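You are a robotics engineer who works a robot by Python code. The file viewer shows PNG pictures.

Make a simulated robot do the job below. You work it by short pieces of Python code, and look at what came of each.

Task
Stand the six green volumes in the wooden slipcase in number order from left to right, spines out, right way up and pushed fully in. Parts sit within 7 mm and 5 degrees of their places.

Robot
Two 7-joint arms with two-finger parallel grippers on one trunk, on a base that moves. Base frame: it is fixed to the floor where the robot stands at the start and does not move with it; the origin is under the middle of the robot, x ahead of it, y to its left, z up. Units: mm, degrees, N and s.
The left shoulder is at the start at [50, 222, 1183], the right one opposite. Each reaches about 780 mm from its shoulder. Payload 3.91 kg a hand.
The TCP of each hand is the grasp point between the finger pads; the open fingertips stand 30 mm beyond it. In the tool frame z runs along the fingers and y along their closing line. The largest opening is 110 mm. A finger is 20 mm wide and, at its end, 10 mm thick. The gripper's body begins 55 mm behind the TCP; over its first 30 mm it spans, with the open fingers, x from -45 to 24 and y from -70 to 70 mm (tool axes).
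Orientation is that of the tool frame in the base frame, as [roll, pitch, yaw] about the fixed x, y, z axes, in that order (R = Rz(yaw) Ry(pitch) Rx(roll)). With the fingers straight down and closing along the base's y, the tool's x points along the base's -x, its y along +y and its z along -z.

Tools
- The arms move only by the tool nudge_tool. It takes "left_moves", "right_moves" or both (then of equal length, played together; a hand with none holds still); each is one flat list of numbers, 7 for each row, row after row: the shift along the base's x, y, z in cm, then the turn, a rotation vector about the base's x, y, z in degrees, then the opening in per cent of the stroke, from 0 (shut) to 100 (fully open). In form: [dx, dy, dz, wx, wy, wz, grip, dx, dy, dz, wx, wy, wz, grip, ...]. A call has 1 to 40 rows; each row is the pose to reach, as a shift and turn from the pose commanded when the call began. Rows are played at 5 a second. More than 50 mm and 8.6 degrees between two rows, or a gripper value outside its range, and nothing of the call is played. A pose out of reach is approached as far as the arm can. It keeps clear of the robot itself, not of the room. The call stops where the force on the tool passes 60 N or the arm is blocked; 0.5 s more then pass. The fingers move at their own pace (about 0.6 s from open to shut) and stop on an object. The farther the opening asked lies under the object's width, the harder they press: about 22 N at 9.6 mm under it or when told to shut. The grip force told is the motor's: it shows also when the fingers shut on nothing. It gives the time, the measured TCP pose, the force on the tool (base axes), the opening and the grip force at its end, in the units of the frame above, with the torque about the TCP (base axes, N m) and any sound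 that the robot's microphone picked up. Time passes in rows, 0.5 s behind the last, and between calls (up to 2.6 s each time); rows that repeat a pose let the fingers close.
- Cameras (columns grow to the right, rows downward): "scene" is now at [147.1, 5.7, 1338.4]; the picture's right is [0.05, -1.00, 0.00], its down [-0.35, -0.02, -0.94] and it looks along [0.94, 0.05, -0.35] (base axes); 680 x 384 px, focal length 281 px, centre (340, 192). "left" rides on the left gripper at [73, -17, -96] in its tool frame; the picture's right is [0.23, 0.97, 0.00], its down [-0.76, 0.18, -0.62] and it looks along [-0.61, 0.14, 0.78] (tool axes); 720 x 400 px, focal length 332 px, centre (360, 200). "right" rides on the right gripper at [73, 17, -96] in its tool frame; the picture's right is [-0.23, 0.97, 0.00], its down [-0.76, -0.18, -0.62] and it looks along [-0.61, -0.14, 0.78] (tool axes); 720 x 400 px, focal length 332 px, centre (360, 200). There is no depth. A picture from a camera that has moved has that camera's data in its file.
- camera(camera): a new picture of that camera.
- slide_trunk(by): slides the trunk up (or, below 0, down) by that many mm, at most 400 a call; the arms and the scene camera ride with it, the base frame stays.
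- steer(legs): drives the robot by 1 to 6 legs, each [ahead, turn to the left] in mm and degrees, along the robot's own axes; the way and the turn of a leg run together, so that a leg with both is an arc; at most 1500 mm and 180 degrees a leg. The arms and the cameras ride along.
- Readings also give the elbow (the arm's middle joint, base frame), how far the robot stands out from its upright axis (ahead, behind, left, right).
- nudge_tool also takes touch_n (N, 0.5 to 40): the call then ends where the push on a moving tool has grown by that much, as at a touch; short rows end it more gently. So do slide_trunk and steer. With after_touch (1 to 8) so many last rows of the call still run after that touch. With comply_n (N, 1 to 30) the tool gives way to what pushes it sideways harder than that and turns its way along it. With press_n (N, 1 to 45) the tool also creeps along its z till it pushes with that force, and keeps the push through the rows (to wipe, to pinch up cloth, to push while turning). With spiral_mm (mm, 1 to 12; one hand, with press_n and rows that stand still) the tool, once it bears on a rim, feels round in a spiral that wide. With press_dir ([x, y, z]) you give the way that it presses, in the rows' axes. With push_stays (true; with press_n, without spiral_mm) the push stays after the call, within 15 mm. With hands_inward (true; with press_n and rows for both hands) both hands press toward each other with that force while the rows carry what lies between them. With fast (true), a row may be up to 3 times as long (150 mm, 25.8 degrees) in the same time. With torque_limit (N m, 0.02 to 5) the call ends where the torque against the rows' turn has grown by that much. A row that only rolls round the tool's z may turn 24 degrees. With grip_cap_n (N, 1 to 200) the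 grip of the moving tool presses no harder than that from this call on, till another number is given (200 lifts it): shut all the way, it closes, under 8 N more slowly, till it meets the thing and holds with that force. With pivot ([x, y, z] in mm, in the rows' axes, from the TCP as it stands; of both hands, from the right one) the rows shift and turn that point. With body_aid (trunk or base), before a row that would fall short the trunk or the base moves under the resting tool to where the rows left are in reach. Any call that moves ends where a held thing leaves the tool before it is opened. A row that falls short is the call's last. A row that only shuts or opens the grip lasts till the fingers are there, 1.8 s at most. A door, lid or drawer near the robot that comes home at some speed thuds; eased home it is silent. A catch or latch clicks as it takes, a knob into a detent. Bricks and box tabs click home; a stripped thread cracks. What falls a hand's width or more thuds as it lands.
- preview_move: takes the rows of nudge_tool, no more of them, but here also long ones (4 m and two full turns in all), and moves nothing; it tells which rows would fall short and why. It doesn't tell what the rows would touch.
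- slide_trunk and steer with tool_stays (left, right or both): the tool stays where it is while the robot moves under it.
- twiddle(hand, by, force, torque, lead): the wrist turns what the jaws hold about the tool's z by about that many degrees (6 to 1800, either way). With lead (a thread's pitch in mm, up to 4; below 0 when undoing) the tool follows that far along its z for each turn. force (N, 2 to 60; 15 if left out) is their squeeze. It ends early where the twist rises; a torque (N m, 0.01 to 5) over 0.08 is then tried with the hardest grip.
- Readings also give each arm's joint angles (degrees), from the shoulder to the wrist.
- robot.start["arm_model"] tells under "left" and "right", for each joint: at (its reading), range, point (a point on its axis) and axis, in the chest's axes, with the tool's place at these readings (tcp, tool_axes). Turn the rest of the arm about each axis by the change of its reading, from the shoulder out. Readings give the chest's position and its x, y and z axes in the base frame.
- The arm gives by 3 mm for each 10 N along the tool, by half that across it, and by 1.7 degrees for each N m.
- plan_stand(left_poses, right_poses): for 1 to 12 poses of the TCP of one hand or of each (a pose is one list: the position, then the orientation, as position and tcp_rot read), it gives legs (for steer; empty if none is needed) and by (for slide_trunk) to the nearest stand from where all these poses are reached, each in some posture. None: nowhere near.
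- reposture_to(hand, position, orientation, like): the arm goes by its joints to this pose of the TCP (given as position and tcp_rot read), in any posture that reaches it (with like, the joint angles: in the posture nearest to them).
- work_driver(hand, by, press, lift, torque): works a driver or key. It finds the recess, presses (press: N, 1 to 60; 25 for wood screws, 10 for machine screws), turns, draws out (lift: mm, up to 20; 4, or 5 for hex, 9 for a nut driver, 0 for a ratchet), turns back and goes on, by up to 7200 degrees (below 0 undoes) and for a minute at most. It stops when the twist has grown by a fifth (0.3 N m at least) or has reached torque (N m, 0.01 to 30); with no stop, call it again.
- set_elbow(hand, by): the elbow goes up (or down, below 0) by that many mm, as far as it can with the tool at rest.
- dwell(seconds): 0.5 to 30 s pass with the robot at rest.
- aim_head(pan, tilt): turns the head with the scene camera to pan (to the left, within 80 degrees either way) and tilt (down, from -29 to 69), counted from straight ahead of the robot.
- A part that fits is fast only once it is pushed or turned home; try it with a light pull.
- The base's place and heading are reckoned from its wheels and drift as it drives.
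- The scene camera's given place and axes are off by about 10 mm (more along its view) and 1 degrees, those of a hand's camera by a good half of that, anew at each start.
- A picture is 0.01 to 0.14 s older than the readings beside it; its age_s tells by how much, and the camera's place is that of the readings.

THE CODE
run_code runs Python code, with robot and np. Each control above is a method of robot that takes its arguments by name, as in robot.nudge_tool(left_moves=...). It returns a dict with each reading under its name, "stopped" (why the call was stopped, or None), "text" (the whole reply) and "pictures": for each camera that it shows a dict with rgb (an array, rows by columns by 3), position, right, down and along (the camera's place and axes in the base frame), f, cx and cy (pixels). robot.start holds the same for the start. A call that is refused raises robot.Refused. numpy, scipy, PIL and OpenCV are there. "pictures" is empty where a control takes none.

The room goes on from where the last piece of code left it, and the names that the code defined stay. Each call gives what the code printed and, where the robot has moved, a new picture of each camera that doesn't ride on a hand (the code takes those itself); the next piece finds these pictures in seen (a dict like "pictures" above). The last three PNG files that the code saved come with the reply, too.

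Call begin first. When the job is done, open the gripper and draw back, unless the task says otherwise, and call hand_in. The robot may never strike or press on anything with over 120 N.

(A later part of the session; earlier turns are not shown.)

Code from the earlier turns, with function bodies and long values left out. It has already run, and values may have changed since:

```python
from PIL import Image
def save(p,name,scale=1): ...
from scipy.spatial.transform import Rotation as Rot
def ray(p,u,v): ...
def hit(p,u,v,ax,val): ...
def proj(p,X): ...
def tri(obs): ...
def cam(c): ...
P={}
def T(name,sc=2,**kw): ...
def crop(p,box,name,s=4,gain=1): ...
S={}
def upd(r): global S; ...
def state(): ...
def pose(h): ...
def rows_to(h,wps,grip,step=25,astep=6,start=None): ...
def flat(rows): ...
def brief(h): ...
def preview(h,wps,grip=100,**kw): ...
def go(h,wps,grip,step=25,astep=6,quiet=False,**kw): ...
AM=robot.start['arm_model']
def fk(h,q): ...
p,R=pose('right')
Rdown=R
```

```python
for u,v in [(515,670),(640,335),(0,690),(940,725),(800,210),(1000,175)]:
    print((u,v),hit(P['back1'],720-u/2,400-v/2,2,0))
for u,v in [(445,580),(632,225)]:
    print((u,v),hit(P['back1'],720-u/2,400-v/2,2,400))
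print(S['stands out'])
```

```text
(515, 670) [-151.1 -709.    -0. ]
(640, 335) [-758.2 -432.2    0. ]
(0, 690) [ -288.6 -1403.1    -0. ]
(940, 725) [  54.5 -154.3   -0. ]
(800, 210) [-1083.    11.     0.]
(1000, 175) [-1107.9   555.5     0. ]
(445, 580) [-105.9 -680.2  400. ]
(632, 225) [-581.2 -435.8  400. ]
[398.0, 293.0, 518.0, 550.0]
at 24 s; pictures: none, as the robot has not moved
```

```python
go('right',[([260,-400,900],Rot.from_euler('z',-120,degrees=True)*Rdown)],100,step=30,astep=7)
r=upd(robot.steer(legs=[[-160,0]])); print(r['text'])
from scipy.optimize import least_squares
def RF(yaw=0,pitch=0,roll=0):
    # fingers forward, camera on top; yaw about z, pitch>0 = fingers down, roll about tool z
    B=Rot.from_matrix(np.array([[0,0,1],[0,-1,0],[1,0,0]],float).T)
    return Rot.from_euler('z',yaw,degrees=True)*Rot.from_euler('y',pitch,degrees=True)*B*Rot.from_euler('z',roll,degrees=True)
print(RF().as_matrix())
def ik(h,p,R,q0,chest=None,w=0.02):
    chest=np.array(S['chest position']) if chest is None else np.array(chest)
    C=np.array(S['chest axes']).T
    pc=C.T@(np.array(p)-chest); Rc=C.T@R.as_matrix()
    rg=np.array(AM[h]['range'])
    def f(q):
        t,M,_=fk(h,q)
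        return np.r_[t-pc,3*np.degrees(Rot.from_matrix(M@Rc.T).as_rotvec()),w*(q-q0)]
    q0=np.array(q0,float)
    s=least_squares(f,np.clip(q0,rg[:,0]+2.1,rg[:,1]-2.1),bounds=(rg[:,0]+2,rg[:,1]-2))
    return s.x,np.linalg.norm(s.fun[:6]),C@fk(h,s.x)[2][3]+chest
rng=np.random.default_rng(0)
for h,p in [('right',[330,-150,1030]),('left',[330,280,1030])]:
    rg=np.array(AM[h]['range']);out=[]
    for i in range(30):
        q,e,el=ik(h,p,RF(3.5),rng.uniform(rg[:,0],rg[:,1]))
        if e<2: out.append((np.min(np.minimum(q-rg[:,0],rg[:,1]-q)),q,el))
    for m,q,el in sorted(out,key=lambda x:-x[0])[:14]: print(h,round(m),q,el)
```

```text
right pos [260.2, -398.5, 900.8] rot [179.3, 0.2, 60.0] F [0.1, -0.1, -0.3] T [0.02, 0.01, 0.02] open 110.1 gf 0.0 
   q [62.7, 104.6, -74.6, 132.2, -93.2, 77.1, -31.2] elb [2.0, -516.5, 1156.0] chest [-0.1, -0.4, 1124.8] stopped None
  >> ["right joints allow a turn about the tool's z of: [200.0, -140.0]"]
time_s: 28.2
left_position: [195.3, 192.1, 940.4]
left_tcp_rot: [-180.0, 0.0, 179.9]
left_wrist_force: [-1.1, 0.1, -0.2]
left_torque: [0.02, 0.01, -0.04]
left_opening: 110.0
left_grasp_force: 0.1
left_joint angles: [76.3, 54.6, -73.2, 125.3, 86.8, -99.0, 69.3]
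left_elbow: [74.4, 450.9, 1086.5]
right_position: [100.5, -399.6, 900.9]
right_tcp_rot: [179.4, 0.1, 59.9]
right_wrist_force: [-0.1, 0.4, 0.7]
right_torque: [0.02, -0.02, 0.01]
right_opening: 110.1
right_grasp_force: 0.0
right_joint angles: [62.6, 104.4, -74.6, 132.0, -93.2, 77.1, -31.1]
right_elbow: [-154.9, -515.2, 1157.0]
trunk travel left (down, up): [-367.0, 116.0]
robot x, y, heading: [-158.0, 0.4, -0.1]
stands out: [398.0, 293.0, 518.0, 578.0]
chest position: [-158.3, -1.6, 1125.3]
chest axes: [[1.0, -0.001, 0.0002], [0.001, 1.0, 0.0], [-0.0002, 0.0, 1.0]]
head pan, tilt: [-0.1, 9.9]
[[ 0.  0.  1.]
 [ 0. -1.  0.]
 [ 1.  0.  0.]]
right 12 [  17.9   27.9  -32.8  132.3  -23.8  -59.5 -132.2] [ -10.1 -353.7  875.4]
right 12 [  17.2   26.9  -31.9  132.3  -23.6  -59.  -133.5] [ -12.5 -349.1  872.2]
right 12 [ 69.7  51.1 -90.7 132.3 -21.3 -78.4 -86.4] [  81.  -443.2 1054.9]
right 8 [   6.5    3.8  -16.6  132.3  -16.5  -49.9 -163.5] [ -55.7 -238.1  832.1]
right 4 [ 10.1  13.7 -22.3 132.3 159.7  53.3  29.5] [ -39.4 -287.1  842.1]
right 2 [ 118.3   30.2 -145.   132.3   -7.7  -89.5  -44.9] [ 130.5 -363.9 1235.8]
right 2 [  7.6   7.1 -18.4 132.2 162.   50.9  20.9] [ -50.6 -254.4  834.3]
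right 2 [  89.5   48.5 -112.2  132.2  162.    82.9  106.4] [ 102.4 -434.6 1115.8]
right 2 [  2.5 -15.1  -7.6 132.3  -6.7 -45.8 170. ] [ -76.3 -143.7  839.8]
right 2 [  1.8 -21.   -5.  132.3  -3.2 -45.3 161.5] [ -79.8 -115.6  848.8]
right 2 [  1.8 -21.   -4.9 132.3  -3.1 -45.3 161.4] [ -79.9 -115.6  848.8]
left 11 [ 105.9   70.6 -130.9  133.   -23.5  -68.7  -66. ] [   4.3  496.2 1143.8]
left 11 [ 26.5  68.8 -42.7 133.  -21.8 -58.3 -93.2] [ -40.9  493.  1024.3]
left 11 [  94.2   73.1 -117.7  133.   -23.6  -66.9  -70.5] [  -4.1  500.1 1123.7]
left 8 [  97.1   72.7 -120.9  133.   156.3   67.2  110.6] [  -2.4  499.4 1128.1]
left 8 [ 100.6   72.  -124.8  133.   156.4   67.8  111.8] [   0.1  498.4 1133.9]
left 8 [  81.3   74.5 -103.4  133.   156.4   65.2  105.6] [ -11.4  502.  1105.8]
left 7 [ 68.8  74.9 -89.9 133.  156.5  63.9 102.1] [ -17.4  502.5 1090.4]
left 7 [ 61.1  74.7 -81.4 133.  156.6  63.1 100. ] [ -21.1  502.3 1080.8]
left 7 [ 61.2  74.7 -81.5 133.  156.7  63.1 100. ] [ -21.   502.3 1081. ]
left 7 [ 50.4  74.  -69.7 133.  156.9  61.9  96.8] [ -26.2  501.3 1066.9]
left 2 [  11.4  -21.    23.1  133.  -160.8   54.2  -36.1] [-34.7 121.1 853.9]
left 2 [ 11.4 -21.   23.2 133.   19.2 -54.2 143.9] [-34.6 121.1 853.9]
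left 2 [ 11.4 -21.   23.1 133.   19.2 -54.2 144. ] [-34.6 121.1 853.9]
left 2 [  5.1  -1.5  12.1 133.   11.1 -48.6 170. ] [-62.  216.8 830.7]
at 28 s; pictures: scene
```

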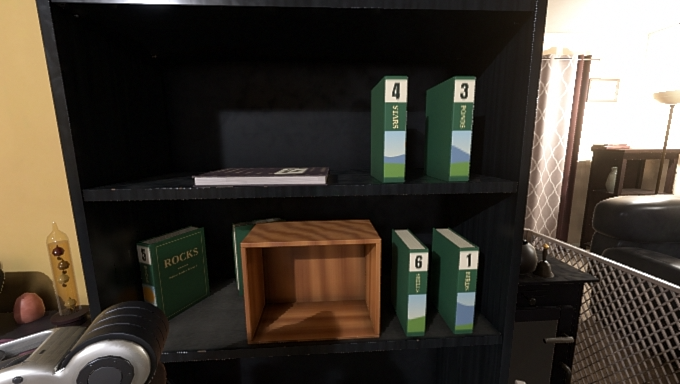

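```python
def simpath(h,q1,n=10):
    q0=np.array(S[h+'_joint angles']);C=np.array(S['chest axes']).T;c=np.array(S['chest position'])
    for i in range(n+1):
        q=q0+(q1-q0)*i/n;t,M,pts=fk(h,q)
        print('  tcp',C@t+c,'z',np.round(M[:,2],2).tolist(),'wrist',C@pts[5]+c,'elb',C@pts[3]+c)
qr,e,el=ik('right',[290,-260,1000],RF(3.5),[45,50,-65,132,-22,-70,-100]);print(qr,e,el);simpath('right',qr)
ql,e,el=ik('left',[290,260,1000],RF(3.5),[45,60,-65,132,-22,-65,-90]);print(ql,e,el);simpath('left',ql)
```

```text
[ 36.8  76.8 -66.1 137.8 -35.2 -58.2 -77.7] 0.012424195775771961 [ -51.2 -509.6 1061.7]
  tcp [ 101.6 -400.8  901.1] z [0.01, -0.01, -1.0] wrist [ 100.2 -399.4 1091.1] elb [-155.6 -516.9 1155.5]
  tcp [ 129.5 -345.8  897.4] z [0.13, 0.22, -0.97] wrist [ 105.1 -386.7 1081.3] elb [-141.8 -519.2 1150.8]
  tcp [ 154.1 -293.7  905.2] z [0.24, 0.42, -0.87] wrist [ 108.9 -373.8 1071.4] elb [-128.6 -520.8 1144.9]
  tcp [ 176.7 -249.   922.5] z [0.34, 0.59, -0.73] wrist [ 111.5 -360.9 1061.5] elb [-115.9 -521.8 1137.8]
  tcp [ 198.4 -215.2  945.9] z [0.45, 0.7, -0.56] wrist [ 112.9 -347.9 1051.7] elb [-103.9 -522.1 1129.6]
  tcp [ 219.8 -194.5  971.3] z [0.56, 0.74, -0.37] wrist [ 113.2 -334.9 1042. ] elb [ -92.6 -521.7 1120.4]
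  tcp [ 240.9 -187.4  994.1] z [0.67, 0.71, -0.2] wrist [ 112.5 -322.  1032.7] elb [ -82.3 -520.6 1110.2]
  tcp [ 260.5 -192.9 1010.5] z [0.79, 0.61, -0.07] wrist [ 110.8 -309.1 1023.8] elb [ -72.9 -518.9 1099.1]
  tcp [ 276.8 -208.9 1017.6] z [0.89, 0.46, 0.01] wrist [ 108.1 -296.4 1015.3] elb [ -64.5 -516.4 1087.3]
  tcp [ 287.4 -232.4 1013.9] z [0.96, 0.27, 0.03] wrist [ 104.6 -283.9 1007.4] elb [ -57.3 -513.3 1074.8]
  tcp [ 290. -260. 1000.] z [1.0, 0.06, -0.0] wrist [ 100.4 -271.6 1000. ] elb [ -51.2 -509.6 1061.7]
[ 38.   72.5 -67.3 138.6 -32.9 -68.6 -82.3] 0.004884772916858807 [ -35.9  498.7 1045.7]
  tcp [195.1 192.3 940.8] z [-0.0, -0.0, -1.0] wrist [ 195.2  192.6 1130.8] elb [  76.1  451.8 1086.4]
  tcp [219.5 204.8 926.2] z [0.16, 0.03, -0.99] wrist [ 189.8  199.4 1113.8] elb [  66.2  457.7 1076.6]
  tcp [241.9 218.6 917.2] z [0.31, 0.07, -0.95] wrist [ 183.2  205.9 1097.5] elb [  55.6  463.2 1068. ]
  tcp [261.7 232.6 913.8] z [0.45, 0.11, -0.88] wrist [ 175.6  212.2 1081.9] elb [  44.5  468.6 1060.7]
  tcp [278.4 245.9 915.8] z [0.59, 0.15, -0.8] wrist [ 167.   218.2 1067.2] elb [  33.   473.6 1054.7]
  tcp [291.3 257.3 922.7] z [0.7, 0.18, -0.69] wrist [ 157.5  224.  1053.5] elb [  21.3  478.5 1050. ]
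  tcp [300.  266.  933.8] z [0.8, 0.19, -0.56] wrist [ 147.3  229.4 1040.7] elb [   9.5  483.1 1046.6]
  tcp [304.4 271.  948.2] z [0.88, 0.19, -0.43] wrist [ 136.3  234.6 1028.9] elb [  -2.2  487.4 1044.5]
  tcp [304.2 271.9 964.7] z [0.94, 0.17, -0.28] wrist [ 124.8  239.5 1018.2] elb [ -13.8  491.4 1043.6]
  tcp [299.4 268.2 982.4] z [0.98, 0.13, -0.14] wrist [ 112.8  244.  1008.5] elb [ -25.   495.2 1044.1]
  tcp [ 290.  260. 1000.] z [1.0, 0.06, -0.0] wrist [ 100.4  248.3 1000. ] elb [ -35.9  498.7 1045.7]
at 28 s; pictures: none, as the robot has not moved
```

```python
def eul(R): return [float(x) for x in R.as_euler('xyz',degrees=True)]
import warnings; warnings.filterwarnings('ignore')
print(eul(RF(3.5)), (Rot.from_euler('xyz',eul(RF(3.5)),degrees=True)*RF(3.5).inv()).magnitude())
r=upd(robot.reposture_to(hand='right',position=[290,-260,1000],orientation=eul(RF(3.5)),like=[float(x) for x in qr]));brief('right')
r=upd(robot.reposture_to(hand='left',position=[290,260,1000],orientation=eul(RF(3.5)),like=[float(x) for x in ql]));brief('left')
print(r['text'])
for h in ['left','right']:
    print(pose(h)[1].as_matrix().round(3).tolist())
    P[h+'0']=cam(h); save(P[h+'0'],h+'.png',2)
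```

```text
[-176.5, -90.0, 0.0] 2.5152894550739924e-16
right pos [289.5, -260.4, 1000.3] rot [68.9, -89.8, 114.8] F [0.1, 0.0, -0.1] T [0.01, -0.01, 0.02] open 110.1 gf 0.2 
   q [35.6, 77.1, -64.8, 137.6, -35.4, -57.4, -77.7] elb [-53.2, -511.3, 1062.6] chest [-159.4, 0.9, 1125.2] stopped None
left pos [287.9, 260.5, 1000.2] rot [-50.6, -90.0, -126.0] F [1.5, -0.7, 0.4] T [0.01, 0.02, 0.04] open 110.0 gf 0.1 
   q [37.1, 72.2, -66.1, 138.6, -32.7, -68.4, -82.8] elb [-39.3, 499.3, 1041.7] chest [-159.4, 0.9, 1125.1] stopped None
time_s: 35.5
left_position: [287.9, 260.5, 1000.2]
left_tcp_rot: [-50.6, -90.0, -126.0]
left_wrist_force: [1.5, -0.7, 0.4]
left_torque: [0.01, 0.02, 0.04]
left_opening: 110.0
left_grasp_force: 0.1
left_joint angles: [37.1, 72.2, -66.1, 138.6, -32.7, -68.4, -82.8]
left_elbow: [-39.3, 499.3, 1041.7]
right_position: [289.4, -260.4, 1000.3]
right_tcp_rot: [56.6, -89.9, 127.2]
right_wrist_force: [-0.6, -0.2, -0.7]
right_torque: [-0.03, 0.01, 0.03]
right_opening: 110.1
right_grasp_force: 0.1
right_joint angles: [35.6, 77.1, -64.8, 137.6, -35.5, -57.3, -77.6]
right_elbow: [-54.0, -509.2, 1060.3]
trunk travel left (down, up): [-367.0, 116.0]
robot x, y, heading: [-158.9, 2.3, -0.2]
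stands out: [483.0, 293.0, 563.0, 572.0]
chest position: [-159.4, 0.9, 1125.1]
chest axes: [[1.0, -0.001, 0.0001], [0.001, 1.0, -0.0001], [-0.0001, 0.0001, 1.0]]
head pan, tilt: [-0.1, 9.9]
[[-0.0, 0.059, 0.998], [-0.0, -0.998, 0.059], [1.0, -0.0, -0.0]]
[[-0.001, 0.066, 0.998], [0.001, -0.998, 0.066], [1.0, 0.001, 0.001]]
at 35 s; pictures: scene, left.png, right.png
```

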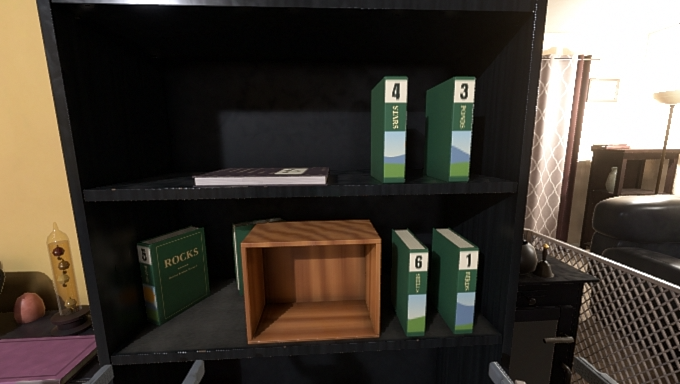

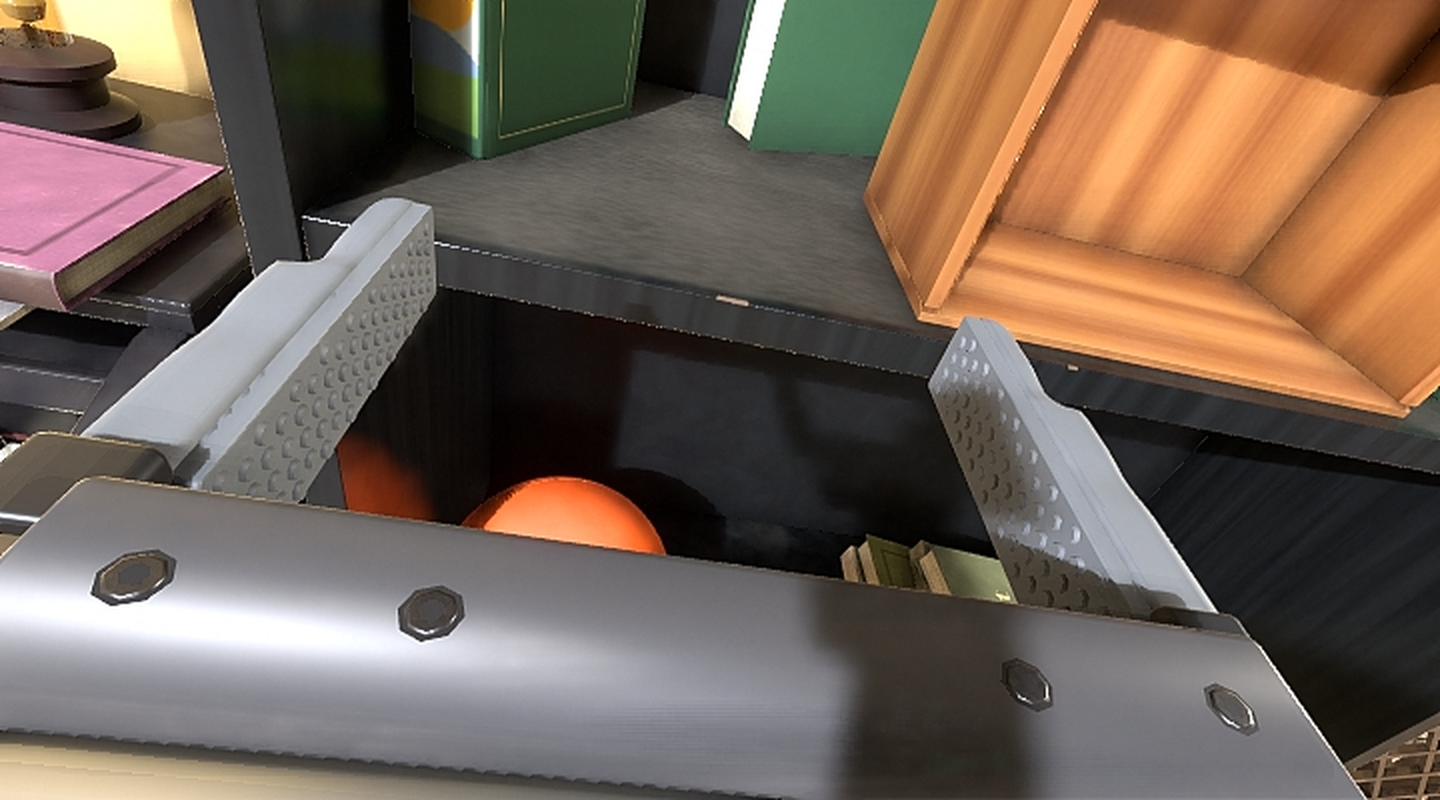

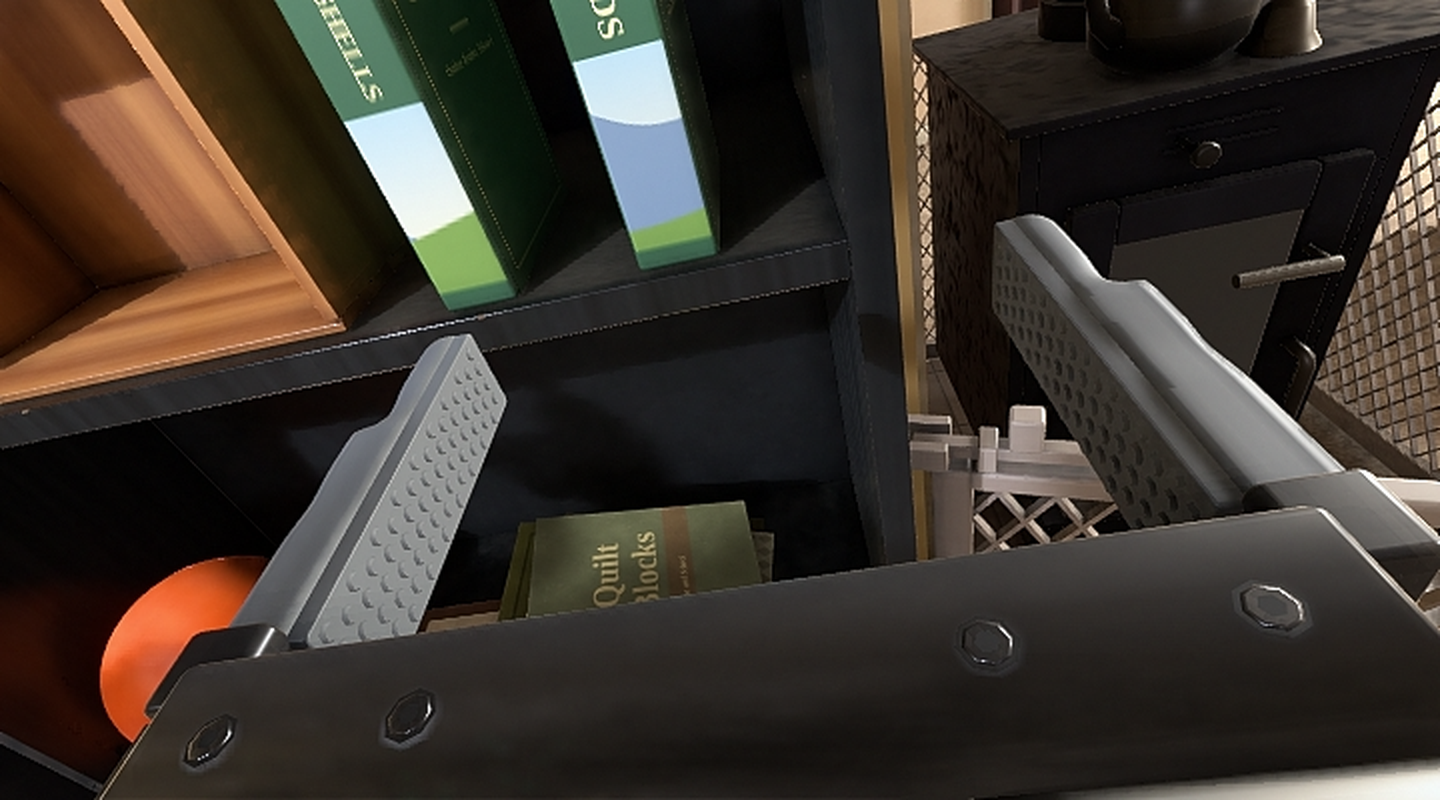

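```python
go('left',[([320,290,1110],RF(0,-8))],100)
P['l1']=cam('left'); save(P['l1'],'l1.png',2)
go('left',[([370,330,1120],RF(-20,-10))],100)
P['l2']=cam('left'); save(P['l2'],'l2.png',2)
go('left',[([360,210,1120],RF(10,-10))],100)
P['l3']=cam('left'); save(P['l3'],'l3.png',2)
```

```text
left pos [323.5, 289.4, 1109.4] rot [0.2, -82.1, 179.8] F [0.5, 0.3, 0.4] T [0.02, 0.0, -0.01] open 110.0 gf 0.1 
   q [48.1, 79.5, -55.5, 136.0, -19.4, -54.6, -84.6] elb [-50.0, 511.3, 1085.2] chest [-159.3, 0.8, 1125.1] stopped None
  >> ["left joints allow a turn about the tool's z of: [90.0, -360.0]"]
left pos [369.7, 331.5, 1120.3] rot [1.0, -79.9, 159.2] F [1.0, 1.3, -0.4] T [0.01, 0.0, 0.03] open 110.0 gf 0.0 
   q [42.0, 84.1, -46.7, 114.6, -60.1, -15.2, -36.2] elb [-68.1, 518.7, 1102.0] chest [-159.4, 0.9, 1125.1] stopped None
  >> ["left joints allow a turn about the tool's z of: [140.0, -360.0]"]
left pos [356.2, 210.2, 1122.6] rot [-1.1, -80.0, -169.1] F [0.3, 0.3, -0.2] T [0.0, 0.02, -0.02] open 110.0 gf 0.0 
   q [59.2, 50.6, -63.1, 129.2, -21.7, -80.4, -102.3] elb [70.7, 438.3, 1028.7] chest [-158.6, -0.0, 1123.7] stopped None
  >> ["left joints allow a turn about the tool's z of: [120.0, -220.0]"]
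at 41 s; pictures: scene, l1.png, l2.png, l3.png
```

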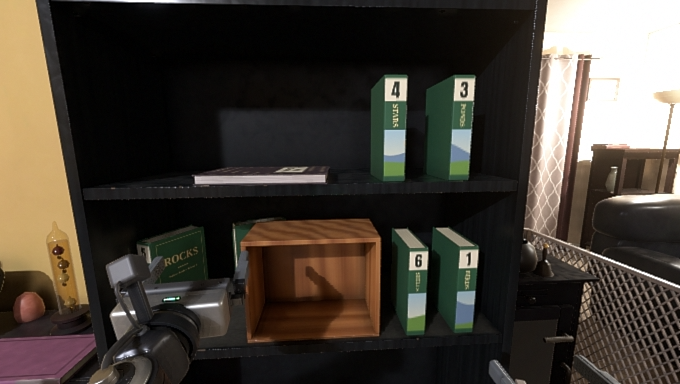

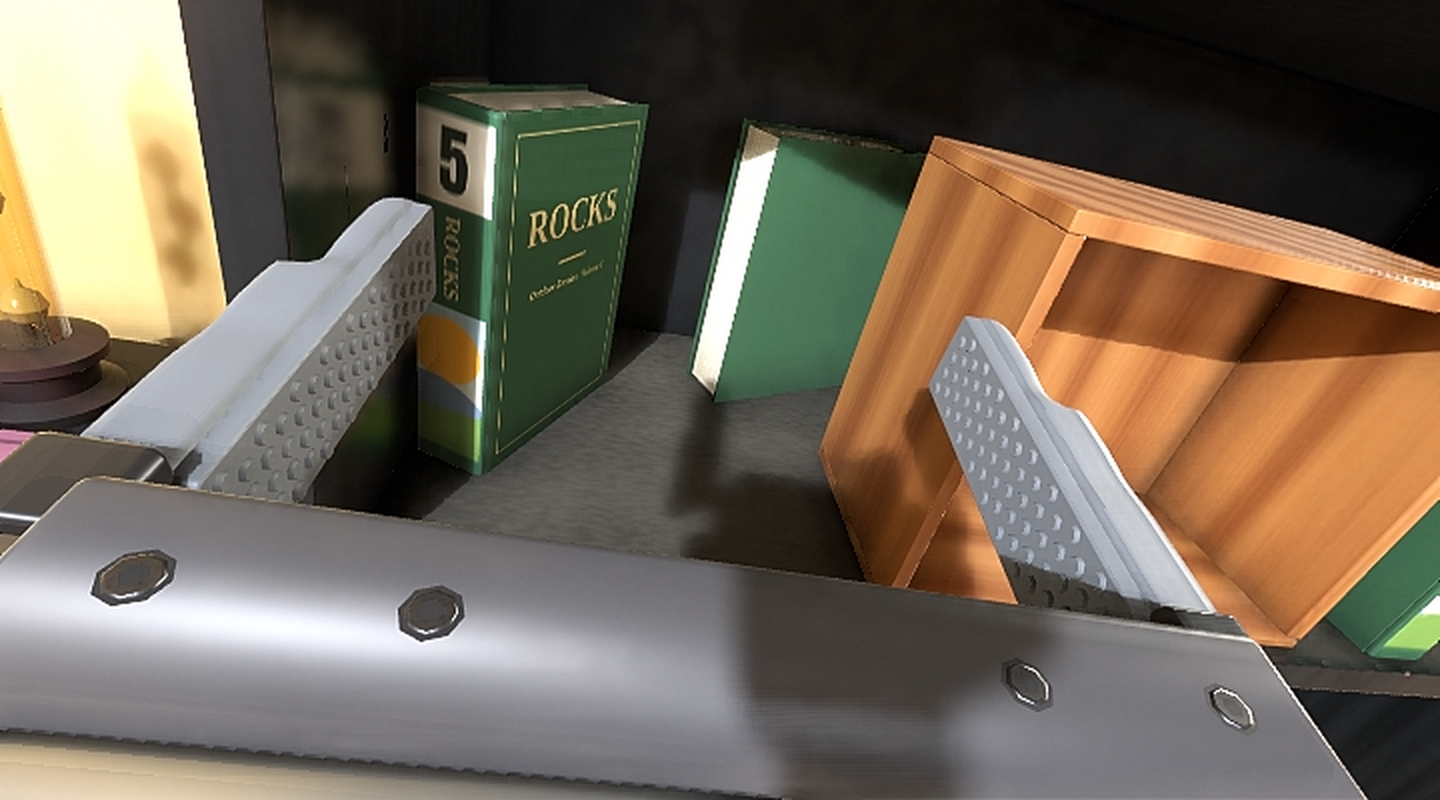

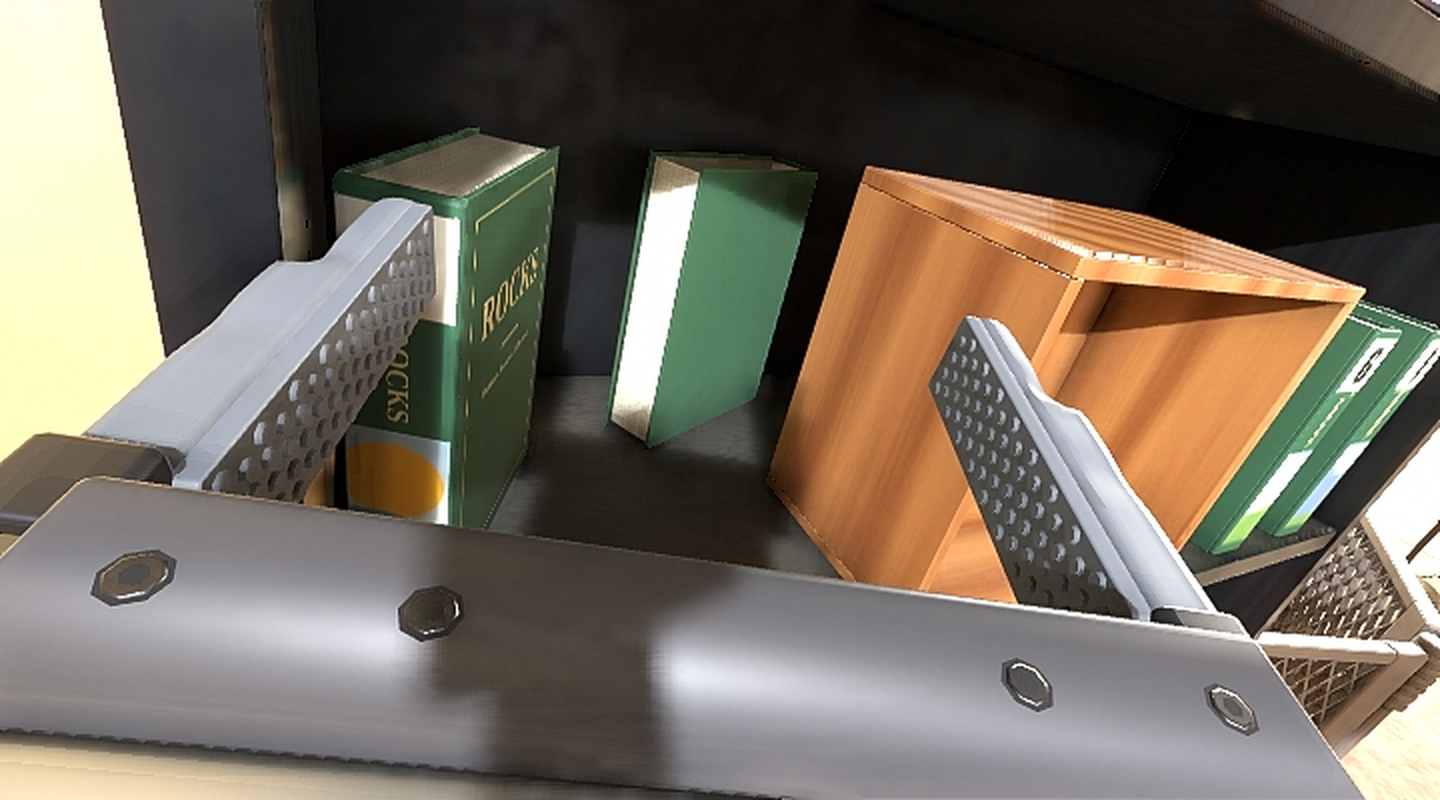

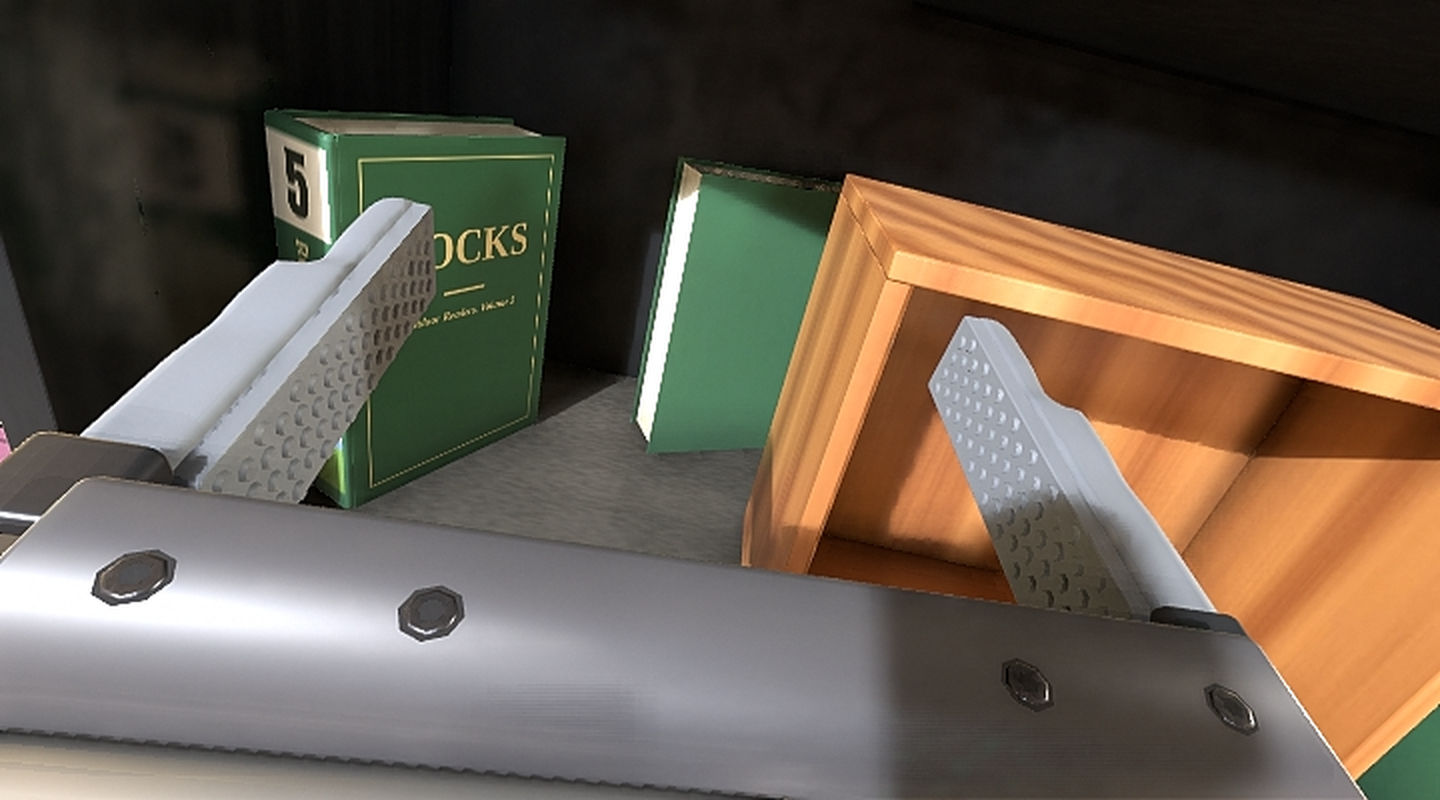

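```python
go('left',[([300,300,1080],RF(0,0))],100,quiet=True)
go('right',[([300,-200,1080],RF(10,-15))],100)
P['r1']=cam('right'); save(P['r1'],'r1.png',2)
go('right',[([300,-60,1070],RF(0,-15))],100)
P['r2']=cam('right'); save(P['r2'],'r2.png',2)
go('right',[([310,40,1070],RF(12,-15,15))],100)
P['r3']=cam('right'); save(P['r3'],'r3.png',2)
```

```text
>> ["left joints allow a turn about the tool's z of: [90.0, -250.0]"]
right pos [301.2, -199.9, 1079.6] rot [-1.5, -75.3, -168.9] F [1.1, -0.5, 0.5] T [0.04, -0.01, -0.02] open 110.1 gf 0.0 
   q [41.5, 65.9, -60.8, 138.1, -39.9, -57.6, -83.2] elb [-12.1, -484.6, 1024.7] chest [-158.4, -0.2, 1123.7] stopped None
  >> ["right joints allow a turn about the tool's z of: [320.0, -100.0]"]
right pos [300.1, -59.6, 1072.3] rot [-0.2, -74.9, 179.9] F [-0.3, 0.4, 1.0] T [-0.02, -0.02, -0.05] open 110.1 gf 0.0 
   q [45.7, 25.0, -71.0, 126.8, -48.6, -83.8, -109.1] elb [93.0, -331.5, 933.5] chest [-159.8, -1.6, 1124.6] stopped None
  >> ["right joints allow a turn about the tool's z of: [190.0, -150.0]"]
right pos [310.2, 40.9, 1066.7] rot [-43.7, -68.7, -121.8] F [-0.6, 0.0, 0.5] T [-0.01, -0.04, -0.02] open 110.1 gf 0.1 
   q [46.2, 12.9, -72.0, 115.7, -47.7, -71.7, -92.6] elb [106.8, -270.5, 925.3] chest [-159.8, -1.6, 1124.6] stopped None
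  >> ["right joints allow a turn about the tool's z of: [130.0, -160.0]"]
at 48 s; pictures: scene, r1.png, r2.png, r3.png
```

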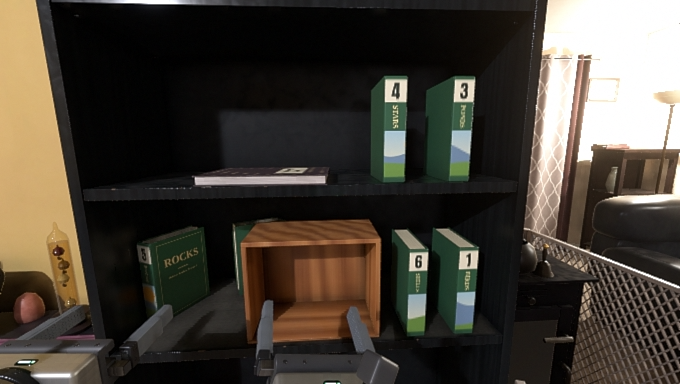

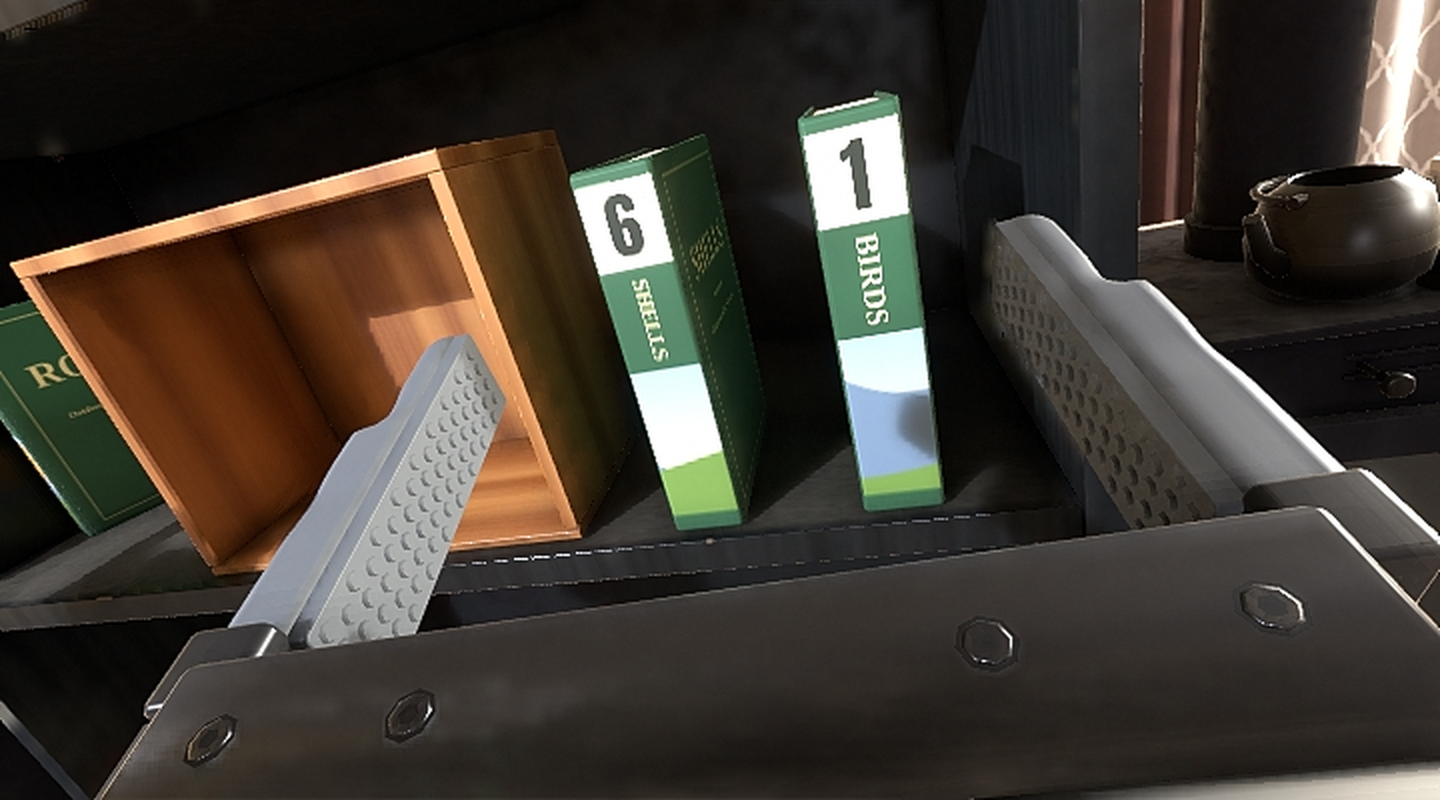

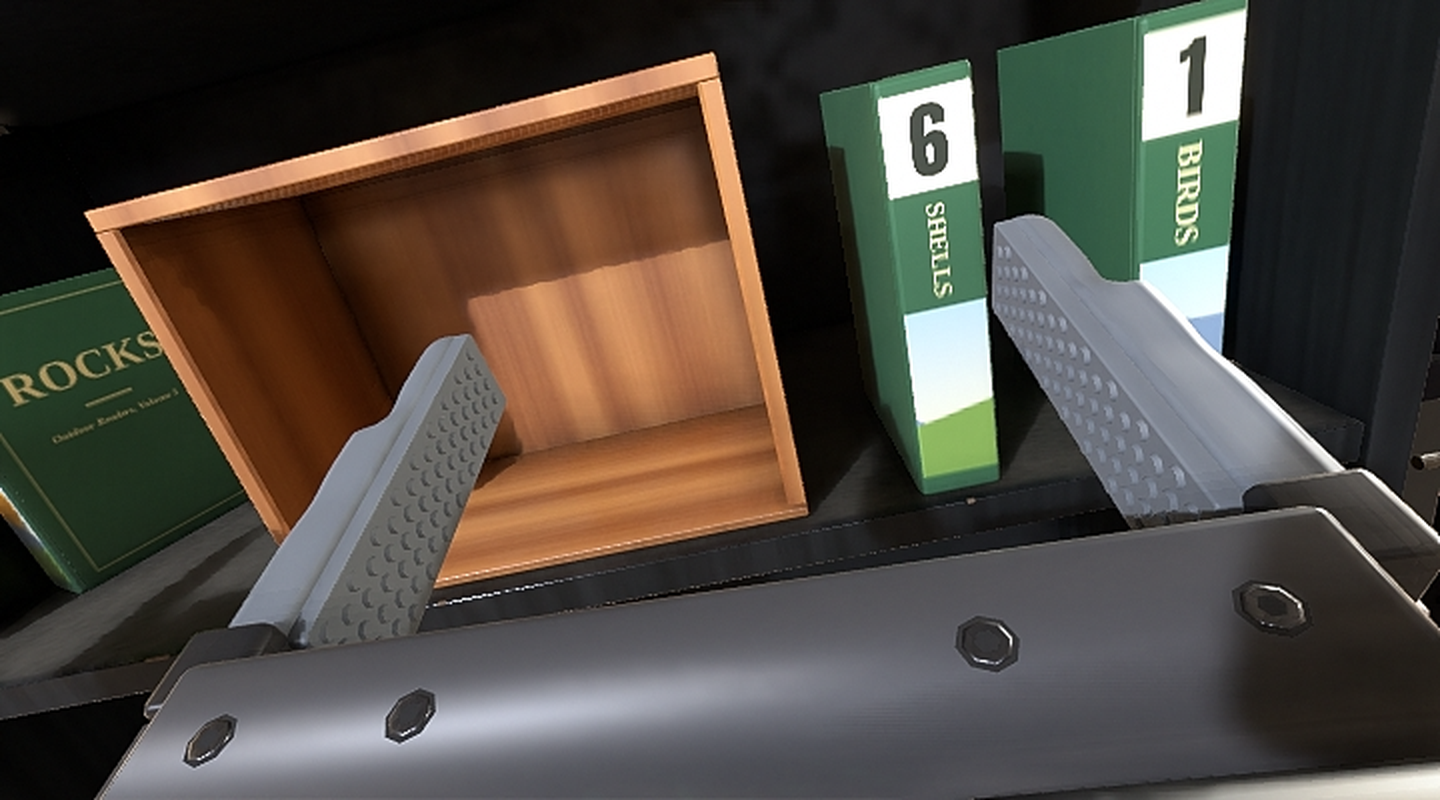

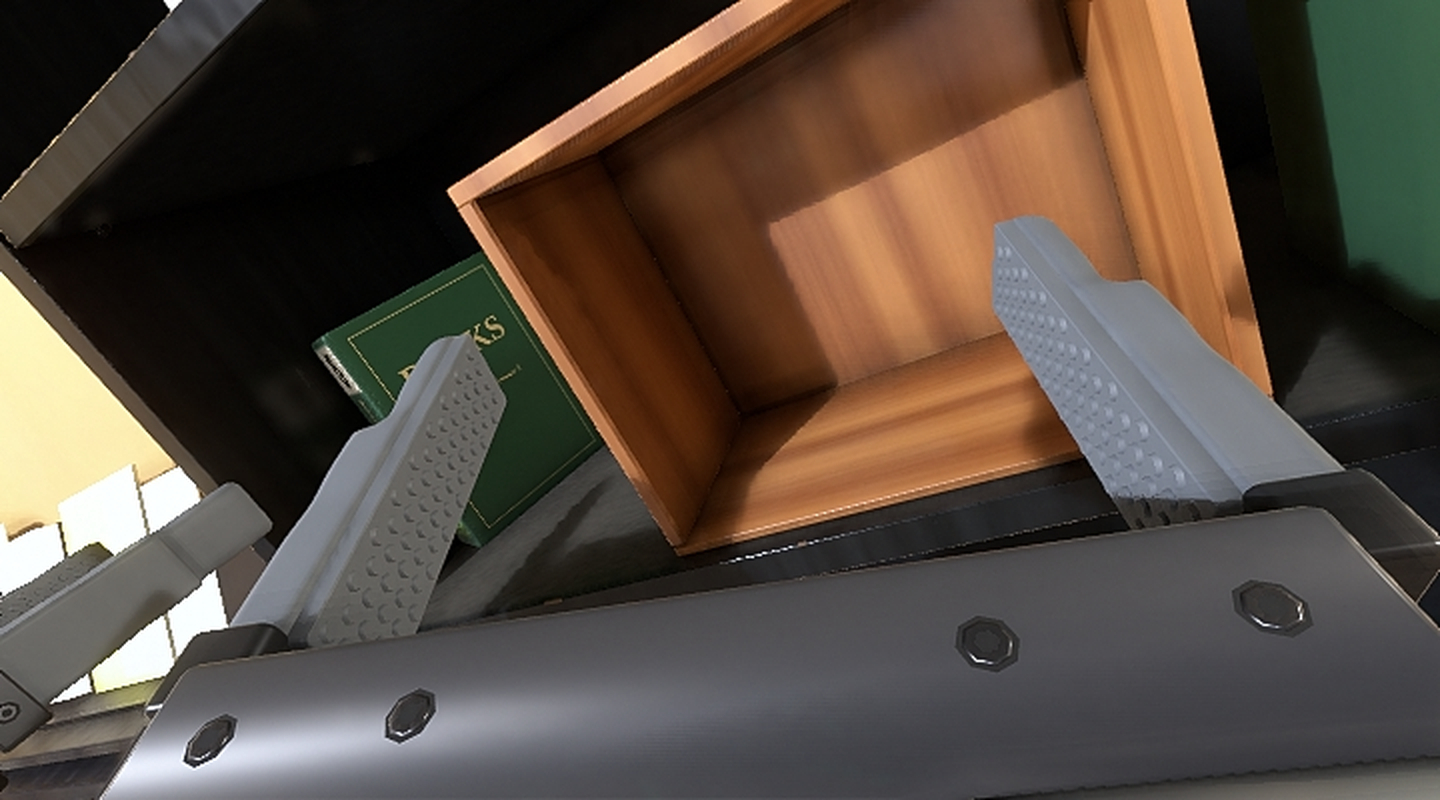

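```python
OBS={
'cTL':dict(r1=(10,263),r2=(84,212),r3=(446,190),l1=(1076,211),l2=(1078,258),l3=(893,251)),
'cTR':dict(r1=(437,149),r2=(715,52),l2=(1365,288)),
'cBL':dict(r1=(215,574),r3=(678,555),left0=(917,320)),
'cBR':dict(r1=(581,538),r2=(808,515),l1=(1294,646),left0=(1406,417),right0=(346,330)),
'cTbL':dict(l1=(936,136),l2=(868,166),l3=(848,174)),
'cBbL':dict(left0=(864,200),l1=(820,452),l2=(767,483)),
'iTL':dict(r1=(36,277),r2=(118,230),r3=(476,201),l1=(1086,237),l2=(1084,280),l3=(912,284)),
'iTR':dict(r1=(428,174),r2=(697,83)),
'ibBL':dict(r3=(742,415),left0=(996,222),right0=(97,289)),
'ibBR':dict(left0=(1242,276),l1=(1143,493)),
'b6BL':dict(r1=(676,530),r2=(924,494),right0=(448,311)),
'b6BR':dict(r1=(742,524),r2=(999,480),right0=(515,297)),
'b6TL':dict(r1=(570,177),r2=(875,84)),
'b6TR':dict(r1=(648,157),r2=(970,60)),
'b1BL':dict(r1=(866,511),right0=(641,270)),
'b1BR':dict(r1=(944,502),right0=(717,254)),
'b1TL':dict(r1=(799,118),r2=(1139,17)),
'b5BR':dict(left0=(481,159),l1=(481,476),l3=(349,509),r2=(78,593),r3=(480,548),r1=(90,536)),
'b5fB':dict(left0=(632,117),l1=(607,378),l3=(537,420)),
'b5fT':dict(l1=(648,104),l2=(559,146),l3=(565,137)),
'b5fTL':dict(l1=(587,85),l2=(477,127),l3=(512,118)),
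'b5TL':dict(l1=(417,90),l2=(334,176),l3=(265,111)),
'b2nB':dict(left0=(749,149),l1=(714,402),l2=(646,448),l3=(646,453)),
'b2lB':dict(left0=(724,125),l1=(690,373),l2=(606,421),l3=(632,420)),
'b2nT':dict(l1=(779,137),l2=(700,171),l3=(702,174)),
'b2lT':dict(l1=(744,119),l2=(650,151),l3=(679,157)),
'shelfR':dict(right0=(848,240),r2=(1362,421)),
'fleck1':dict(right0=(481,317),r1=(709,541),r2=(970,501)),
'fleck2':dict(left0=(1073,368),r3=(802,545),r2=(441,603),right0=(25,412),l1=(1,1)),
}
del OBS['fleck2']['l1']
def camof(k): return 'left' if k[0]=='l' else 'right' if k[0]=='r' else 'scene'
def corr(p,x):
    M=np.array([p['right'],p['down'],p['along']],float).T
    U,_,Vt=np.linalg.svd(M);M=U@Vt
    M2=M@Rot.from_rotvec(np.radians(x[3:6])).as_matrix()
    q=dict(p);q['position']=np.array(p['position'])+M@x[:3];q['right'],q['down'],q['along']=M2.T
    return q
NOM={'left':dict(position=np.array([73,-17,-96.]),right=np.array([.228,.9736,0]),down=np.array([-.761,.179,-.6235]),along=np.array([-.607,.142,.782]),f=332.4,cx=360,cy=200),
'right':dict(position=np.array([73,17,-96.]),right=np.array([-.228,.9736,0]),down=np.array([-.761,-.179,-.6235]),along=np.array([-.607,-.142,.782]),f=332.4,cx=360,cy=200)}
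TIPS={'left':[((10,-55,30),(432,207)),((-10,-55,30),(436,290)),((10,55,30),(965,318)),((-10,55,30),(929,385))],
'right':[((10,-55,30),(470,335)),((-10,-55,30),(507,402)),((10,55,30),(997,223)),((-10,55,30),(993,308))]}
for h in TIPS:
    for X,uv in TIPS[h]: print(h,X,proj(NOM[h],X)*2,uv)
names=list(OBS)
def BA(tipw=0.3):
    X0=np.array([tri([(P[k],v[0]/2,v[1]/2) for k,v in OBS[n].items()])[0] for n in names])
    keys=sorted({k for n in names for k in OBS[n]})
    def f(x):
        c={'left':x[:6],'right':x[6:12]};d=x[12:12+6*len(keys)].reshape(-1,6);X=x[12+6*len(keys):].reshape(-1,3)
        Q={k:corr(P[k],c[camof(k)]+d[i]) for i,k in enumerate(keys)}
        r=[(proj(Q[k],X[i])-np.array(v)/2)/0.5 for i,n in enumerate(names) for k,v in OBS[n].items()]
        r+=[x[:12]/np.array([4,4,4,.6,.6,.6]*2),(d/np.array([.5,.5,.5,.1,.1,.1])).ravel()]
        for h in TIPS:
            q=corr(NOM[h],c[h]); r+=[(proj(q,Y)-np.array(uv)/2)*tipw for Y,uv in TIPS[h]]
        return np.concatenate(r)
    s=least_squares(f,np.r_[np.zeros(12+6*len(keys)),X0.ravel()],loss='soft_l1')
    return s,dict(zip(names,s.x[12+6*len(keys):].reshape(-1,3))),X0
for tw in [0,0.4]:
    s,W,X0=BA(tw)
    print('cal',s.x[:12].round(2).tolist(),s.cost)
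    CAL={'left':s.x[:6],'right':s.x[6:12]}
    for i,n in enumerate(names):
        print(n,W[n],X0[i],max(np.linalg.norm(proj(corr(P[k],CAL[camof(k)]),W[n])-np.array(v)/2) for k,v in OBS[n].items()).round(1))
    for h in TIPS:
        print([ (proj(corr(NOM[h],CAL[h]),X)*2-uv).round(1).tolist() for X,uv in TIPS[h]])
```

```text
left (10, -55, 30) [460.1 210.6] (432, 207)
left (-10, -55, 30) [461.  297.2] (436, 290)
left (10, 55, 30) [972.1 319.8] (965, 318)
left (-10, 55, 30) [933.8 389.5] (929, 385)
right (10, -55, 30) [467.9 319.8] (470, 335)
right (-10, -55, 30) [506.2 389.5] (507, 402)
right (10, 55, 30) [979.9 210.6] (997, 223)
right (-10, 55, 30) [979.  297.2] (993, 308)
cal [4.29, 3.29, 0.06, -0.09, 0.08, 0.31, -0.59, -1.13, -2.32, 0.06, 0.25, -0.19] 75.41463024899122
cTL [ 424.3  171.9 1139.1] [ 428.6  177.  1140.1] 4.2
cTR [ 439.8  -63.5 1140.2] [ 446.   -60.6 1140.6] 3.2
cBL [424.6 170.8 951.9] [426.9 174.4 950.8] 1.7
cBR [438.3 -64.  953.2] [441.4 -61.8 952.8] 1.8
cTbL [ 547.2  178.5 1139.7] [ 550.6  184.4 1142.2] 0.9
cBbL [547.7 178.3 951.6] [554.3 181.8 951.7] 1.0
iTL [ 425.6  163.6 1131.2] [ 429.7  168.5 1132. ] 4.0
iTR [ 439.8  -55.4 1132.3] [ 441.7  -53.8 1131.3] 3.1
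ibBL [502.9 124.7 971.9] [502.4 136.1 974.3] 20.0
ibBR [549.8 -44.3 961.7] [558.3 -44.1 962.1] 1.7
b6BL [ 440.1 -115.1  953.2] [ 443.  -112.6  950.5] 2.0
b6BR [ 441.7 -147.4  953.4] [ 444.9 -145.2  950.4] 2.0
b6TL [ 440.7 -114.9 1118.8] [ 442.8 -113.3 1117.4] 2.8
b6TR [ 442.5 -147.1 1119.3] [ 444.7 -145.6 1117.7] 2.7
b1BL [ 445.9 -204.7  953.6] [ 452.1 -202.1  948. ] 0.8
b1BR [ 448.1 -238.1  954. ] [ 454.9 -236.1  947.9] 0.9
b1TL [ 448.1 -203.8 1120.1] [ 450.7 -202.4 1118.2] 2.6
b5BR [477.6 362.4 951.4] [479.8 367.9 951.1] 2.9
b5fB [591.6 314.2 950.9] [594.3 319.9 952.2] 1.4
b5fT [ 588.6  315.  1118.5] [ 588.5  321.1 1120.9] 0.9
b5fTL [ 603.3  348.5 1118.4] [ 602.4  354.3 1120.9] 1.1
b5TL [ 491.9  396.5 1117.3] [ 490.3  401.  1119.8] 1.1
b2nB [587.3 243.8 950.9] [591.3 249.1 952.2] 1.3
b2lB [619.3 260.8 951.4] [622.8 266.2 952.9] 1.1
b2nT [ 590.2  244.6 1117.3] [ 591.8  251.  1119.8] 0.8
b2lT [ 619.4  262.1 1118.1] [ 620.5  268.5 1120.6] 0.6
shelfR [ 444.4 -291.9  952. ] [ 449.4 -291.4  947.7] 2.8
fleck1 [ 433.5 -132.6  950.7] [ 436.5 -130.3  947.8] 1.9
fleck2 [417.7 104.5 950.2] [420.1 107.6 949. ] 2.3
[[4.1, -12.7], [3.3, -7.6], [-13.6, -15.4], [-14.1, -11.3]]
[[1.3, -9.1], [1.4, -7.7], [-21.7, -1.4], [-18.6, -2.2]]
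cal [3.21, 0.49, 3.27, -0.02, 0.02, 0.39, -1.98, -2.42, 2.12, 0.2, 0.12, -0.13] 81.4817033026826
cTL [ 427.5  173.7 1139.9] [ 428.6  177.  1140.1] 3.5
cTR [ 443.6  -61.2 1140.6] [ 446.   -60.6 1140.6] 3.1
cBL [428.1 172.9 953.4] [426.9 174.4 950.8] 2.7
cBR [442.2 -61.4 954. ] [441.4 -61.8 952.8] 1.9
cTbL [ 549.5  180.4 1140.6] [ 550.6  184.4 1142.2] 1.1
cBbL [550.4 180.4 953.6] [554.3 181.8 951.7] 2.0
iTL [ 428.9  165.5 1132. ] [ 429.7  168.5 1132. ] 3.2
iTR [ 443.4  -53.1 1132.7] [ 441.7  -53.8 1131.3] 3.0
ibBL [506.2 126.9 973.4] [502.4 136.1 974.3] 20.8
ibBR [552.6 -41.1 963.1] [558.3 -44.1 962.1] 2.2
b6BL [ 444.3 -112.3  953.7] [ 443.  -112.6  950.5] 2.2
b6BR [ 445.9 -144.6  953.8] [ 444.9 -145.2  950.4] 2.2
b6TL [ 444.4 -112.4 1119.2] [ 442.8 -113.3 1117.4] 2.8
b6TR [ 446.3 -144.6 1119.5] [ 444.7 -145.6 1117.7] 2.8
b1BL [ 450.4 -201.7  953.8] [ 452.1 -202.1  948. ] 1.8
b1BR [ 452.7 -235.1  954. ] [ 454.9 -236.1  947.9] 2.0
b1TL [ 452.  -201.2 1120.2] [ 450.7 -202.4 1118.2] 2.7
b5BR [480.6 363.5 953.5] [479.8 367.9 951.1] 2.4
b5fB [593.6 315.5 953.4] [594.3 319.9 952.2] 2.5
b5fT [ 590.2  316.  1119.9] [ 588.5  321.1 1120.9] 1.2
b5fTL [ 604.8  349.3 1119.9] [ 602.4  354.3 1120.9] 1.3
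b5TL [ 493.8  396.7 1118.8] [ 490.3  401.  1119.8] 1.5
b2nB [589.4 245.6 953.2] [591.3 249.1 952.2] 2.1
b2lB [621.2 262.4 953.8] [622.8 266.2 952.9] 2.1
b2nT [ 592.1  246.1 1118.6] [ 591.8  251.  1119.8] 1.1
b2lT [ 621.1  263.5 1119.4] [ 620.5  268.5 1120.6] 0.9
shelfR [ 448.9 -289.   952. ] [ 449.4 -291.4  947.7] 3.1
fleck1 [ 437.8 -129.8  951.2] [ 436.5 -130.3  947.8] 2.1
fleck2 [421.4 106.8 951.4] [420.1 107.6 949. ] 2.2
[[3.2, -2.0], [2.7, 4.2], [-2.8, -4.2], [-4.7, 0.6]]
[[1.8, -3.5], [3.0, -0.5], [-4.3, 0.5], [-2.4, 2.3]]
at 48 s; pictures: none, as the robot has not moved
```

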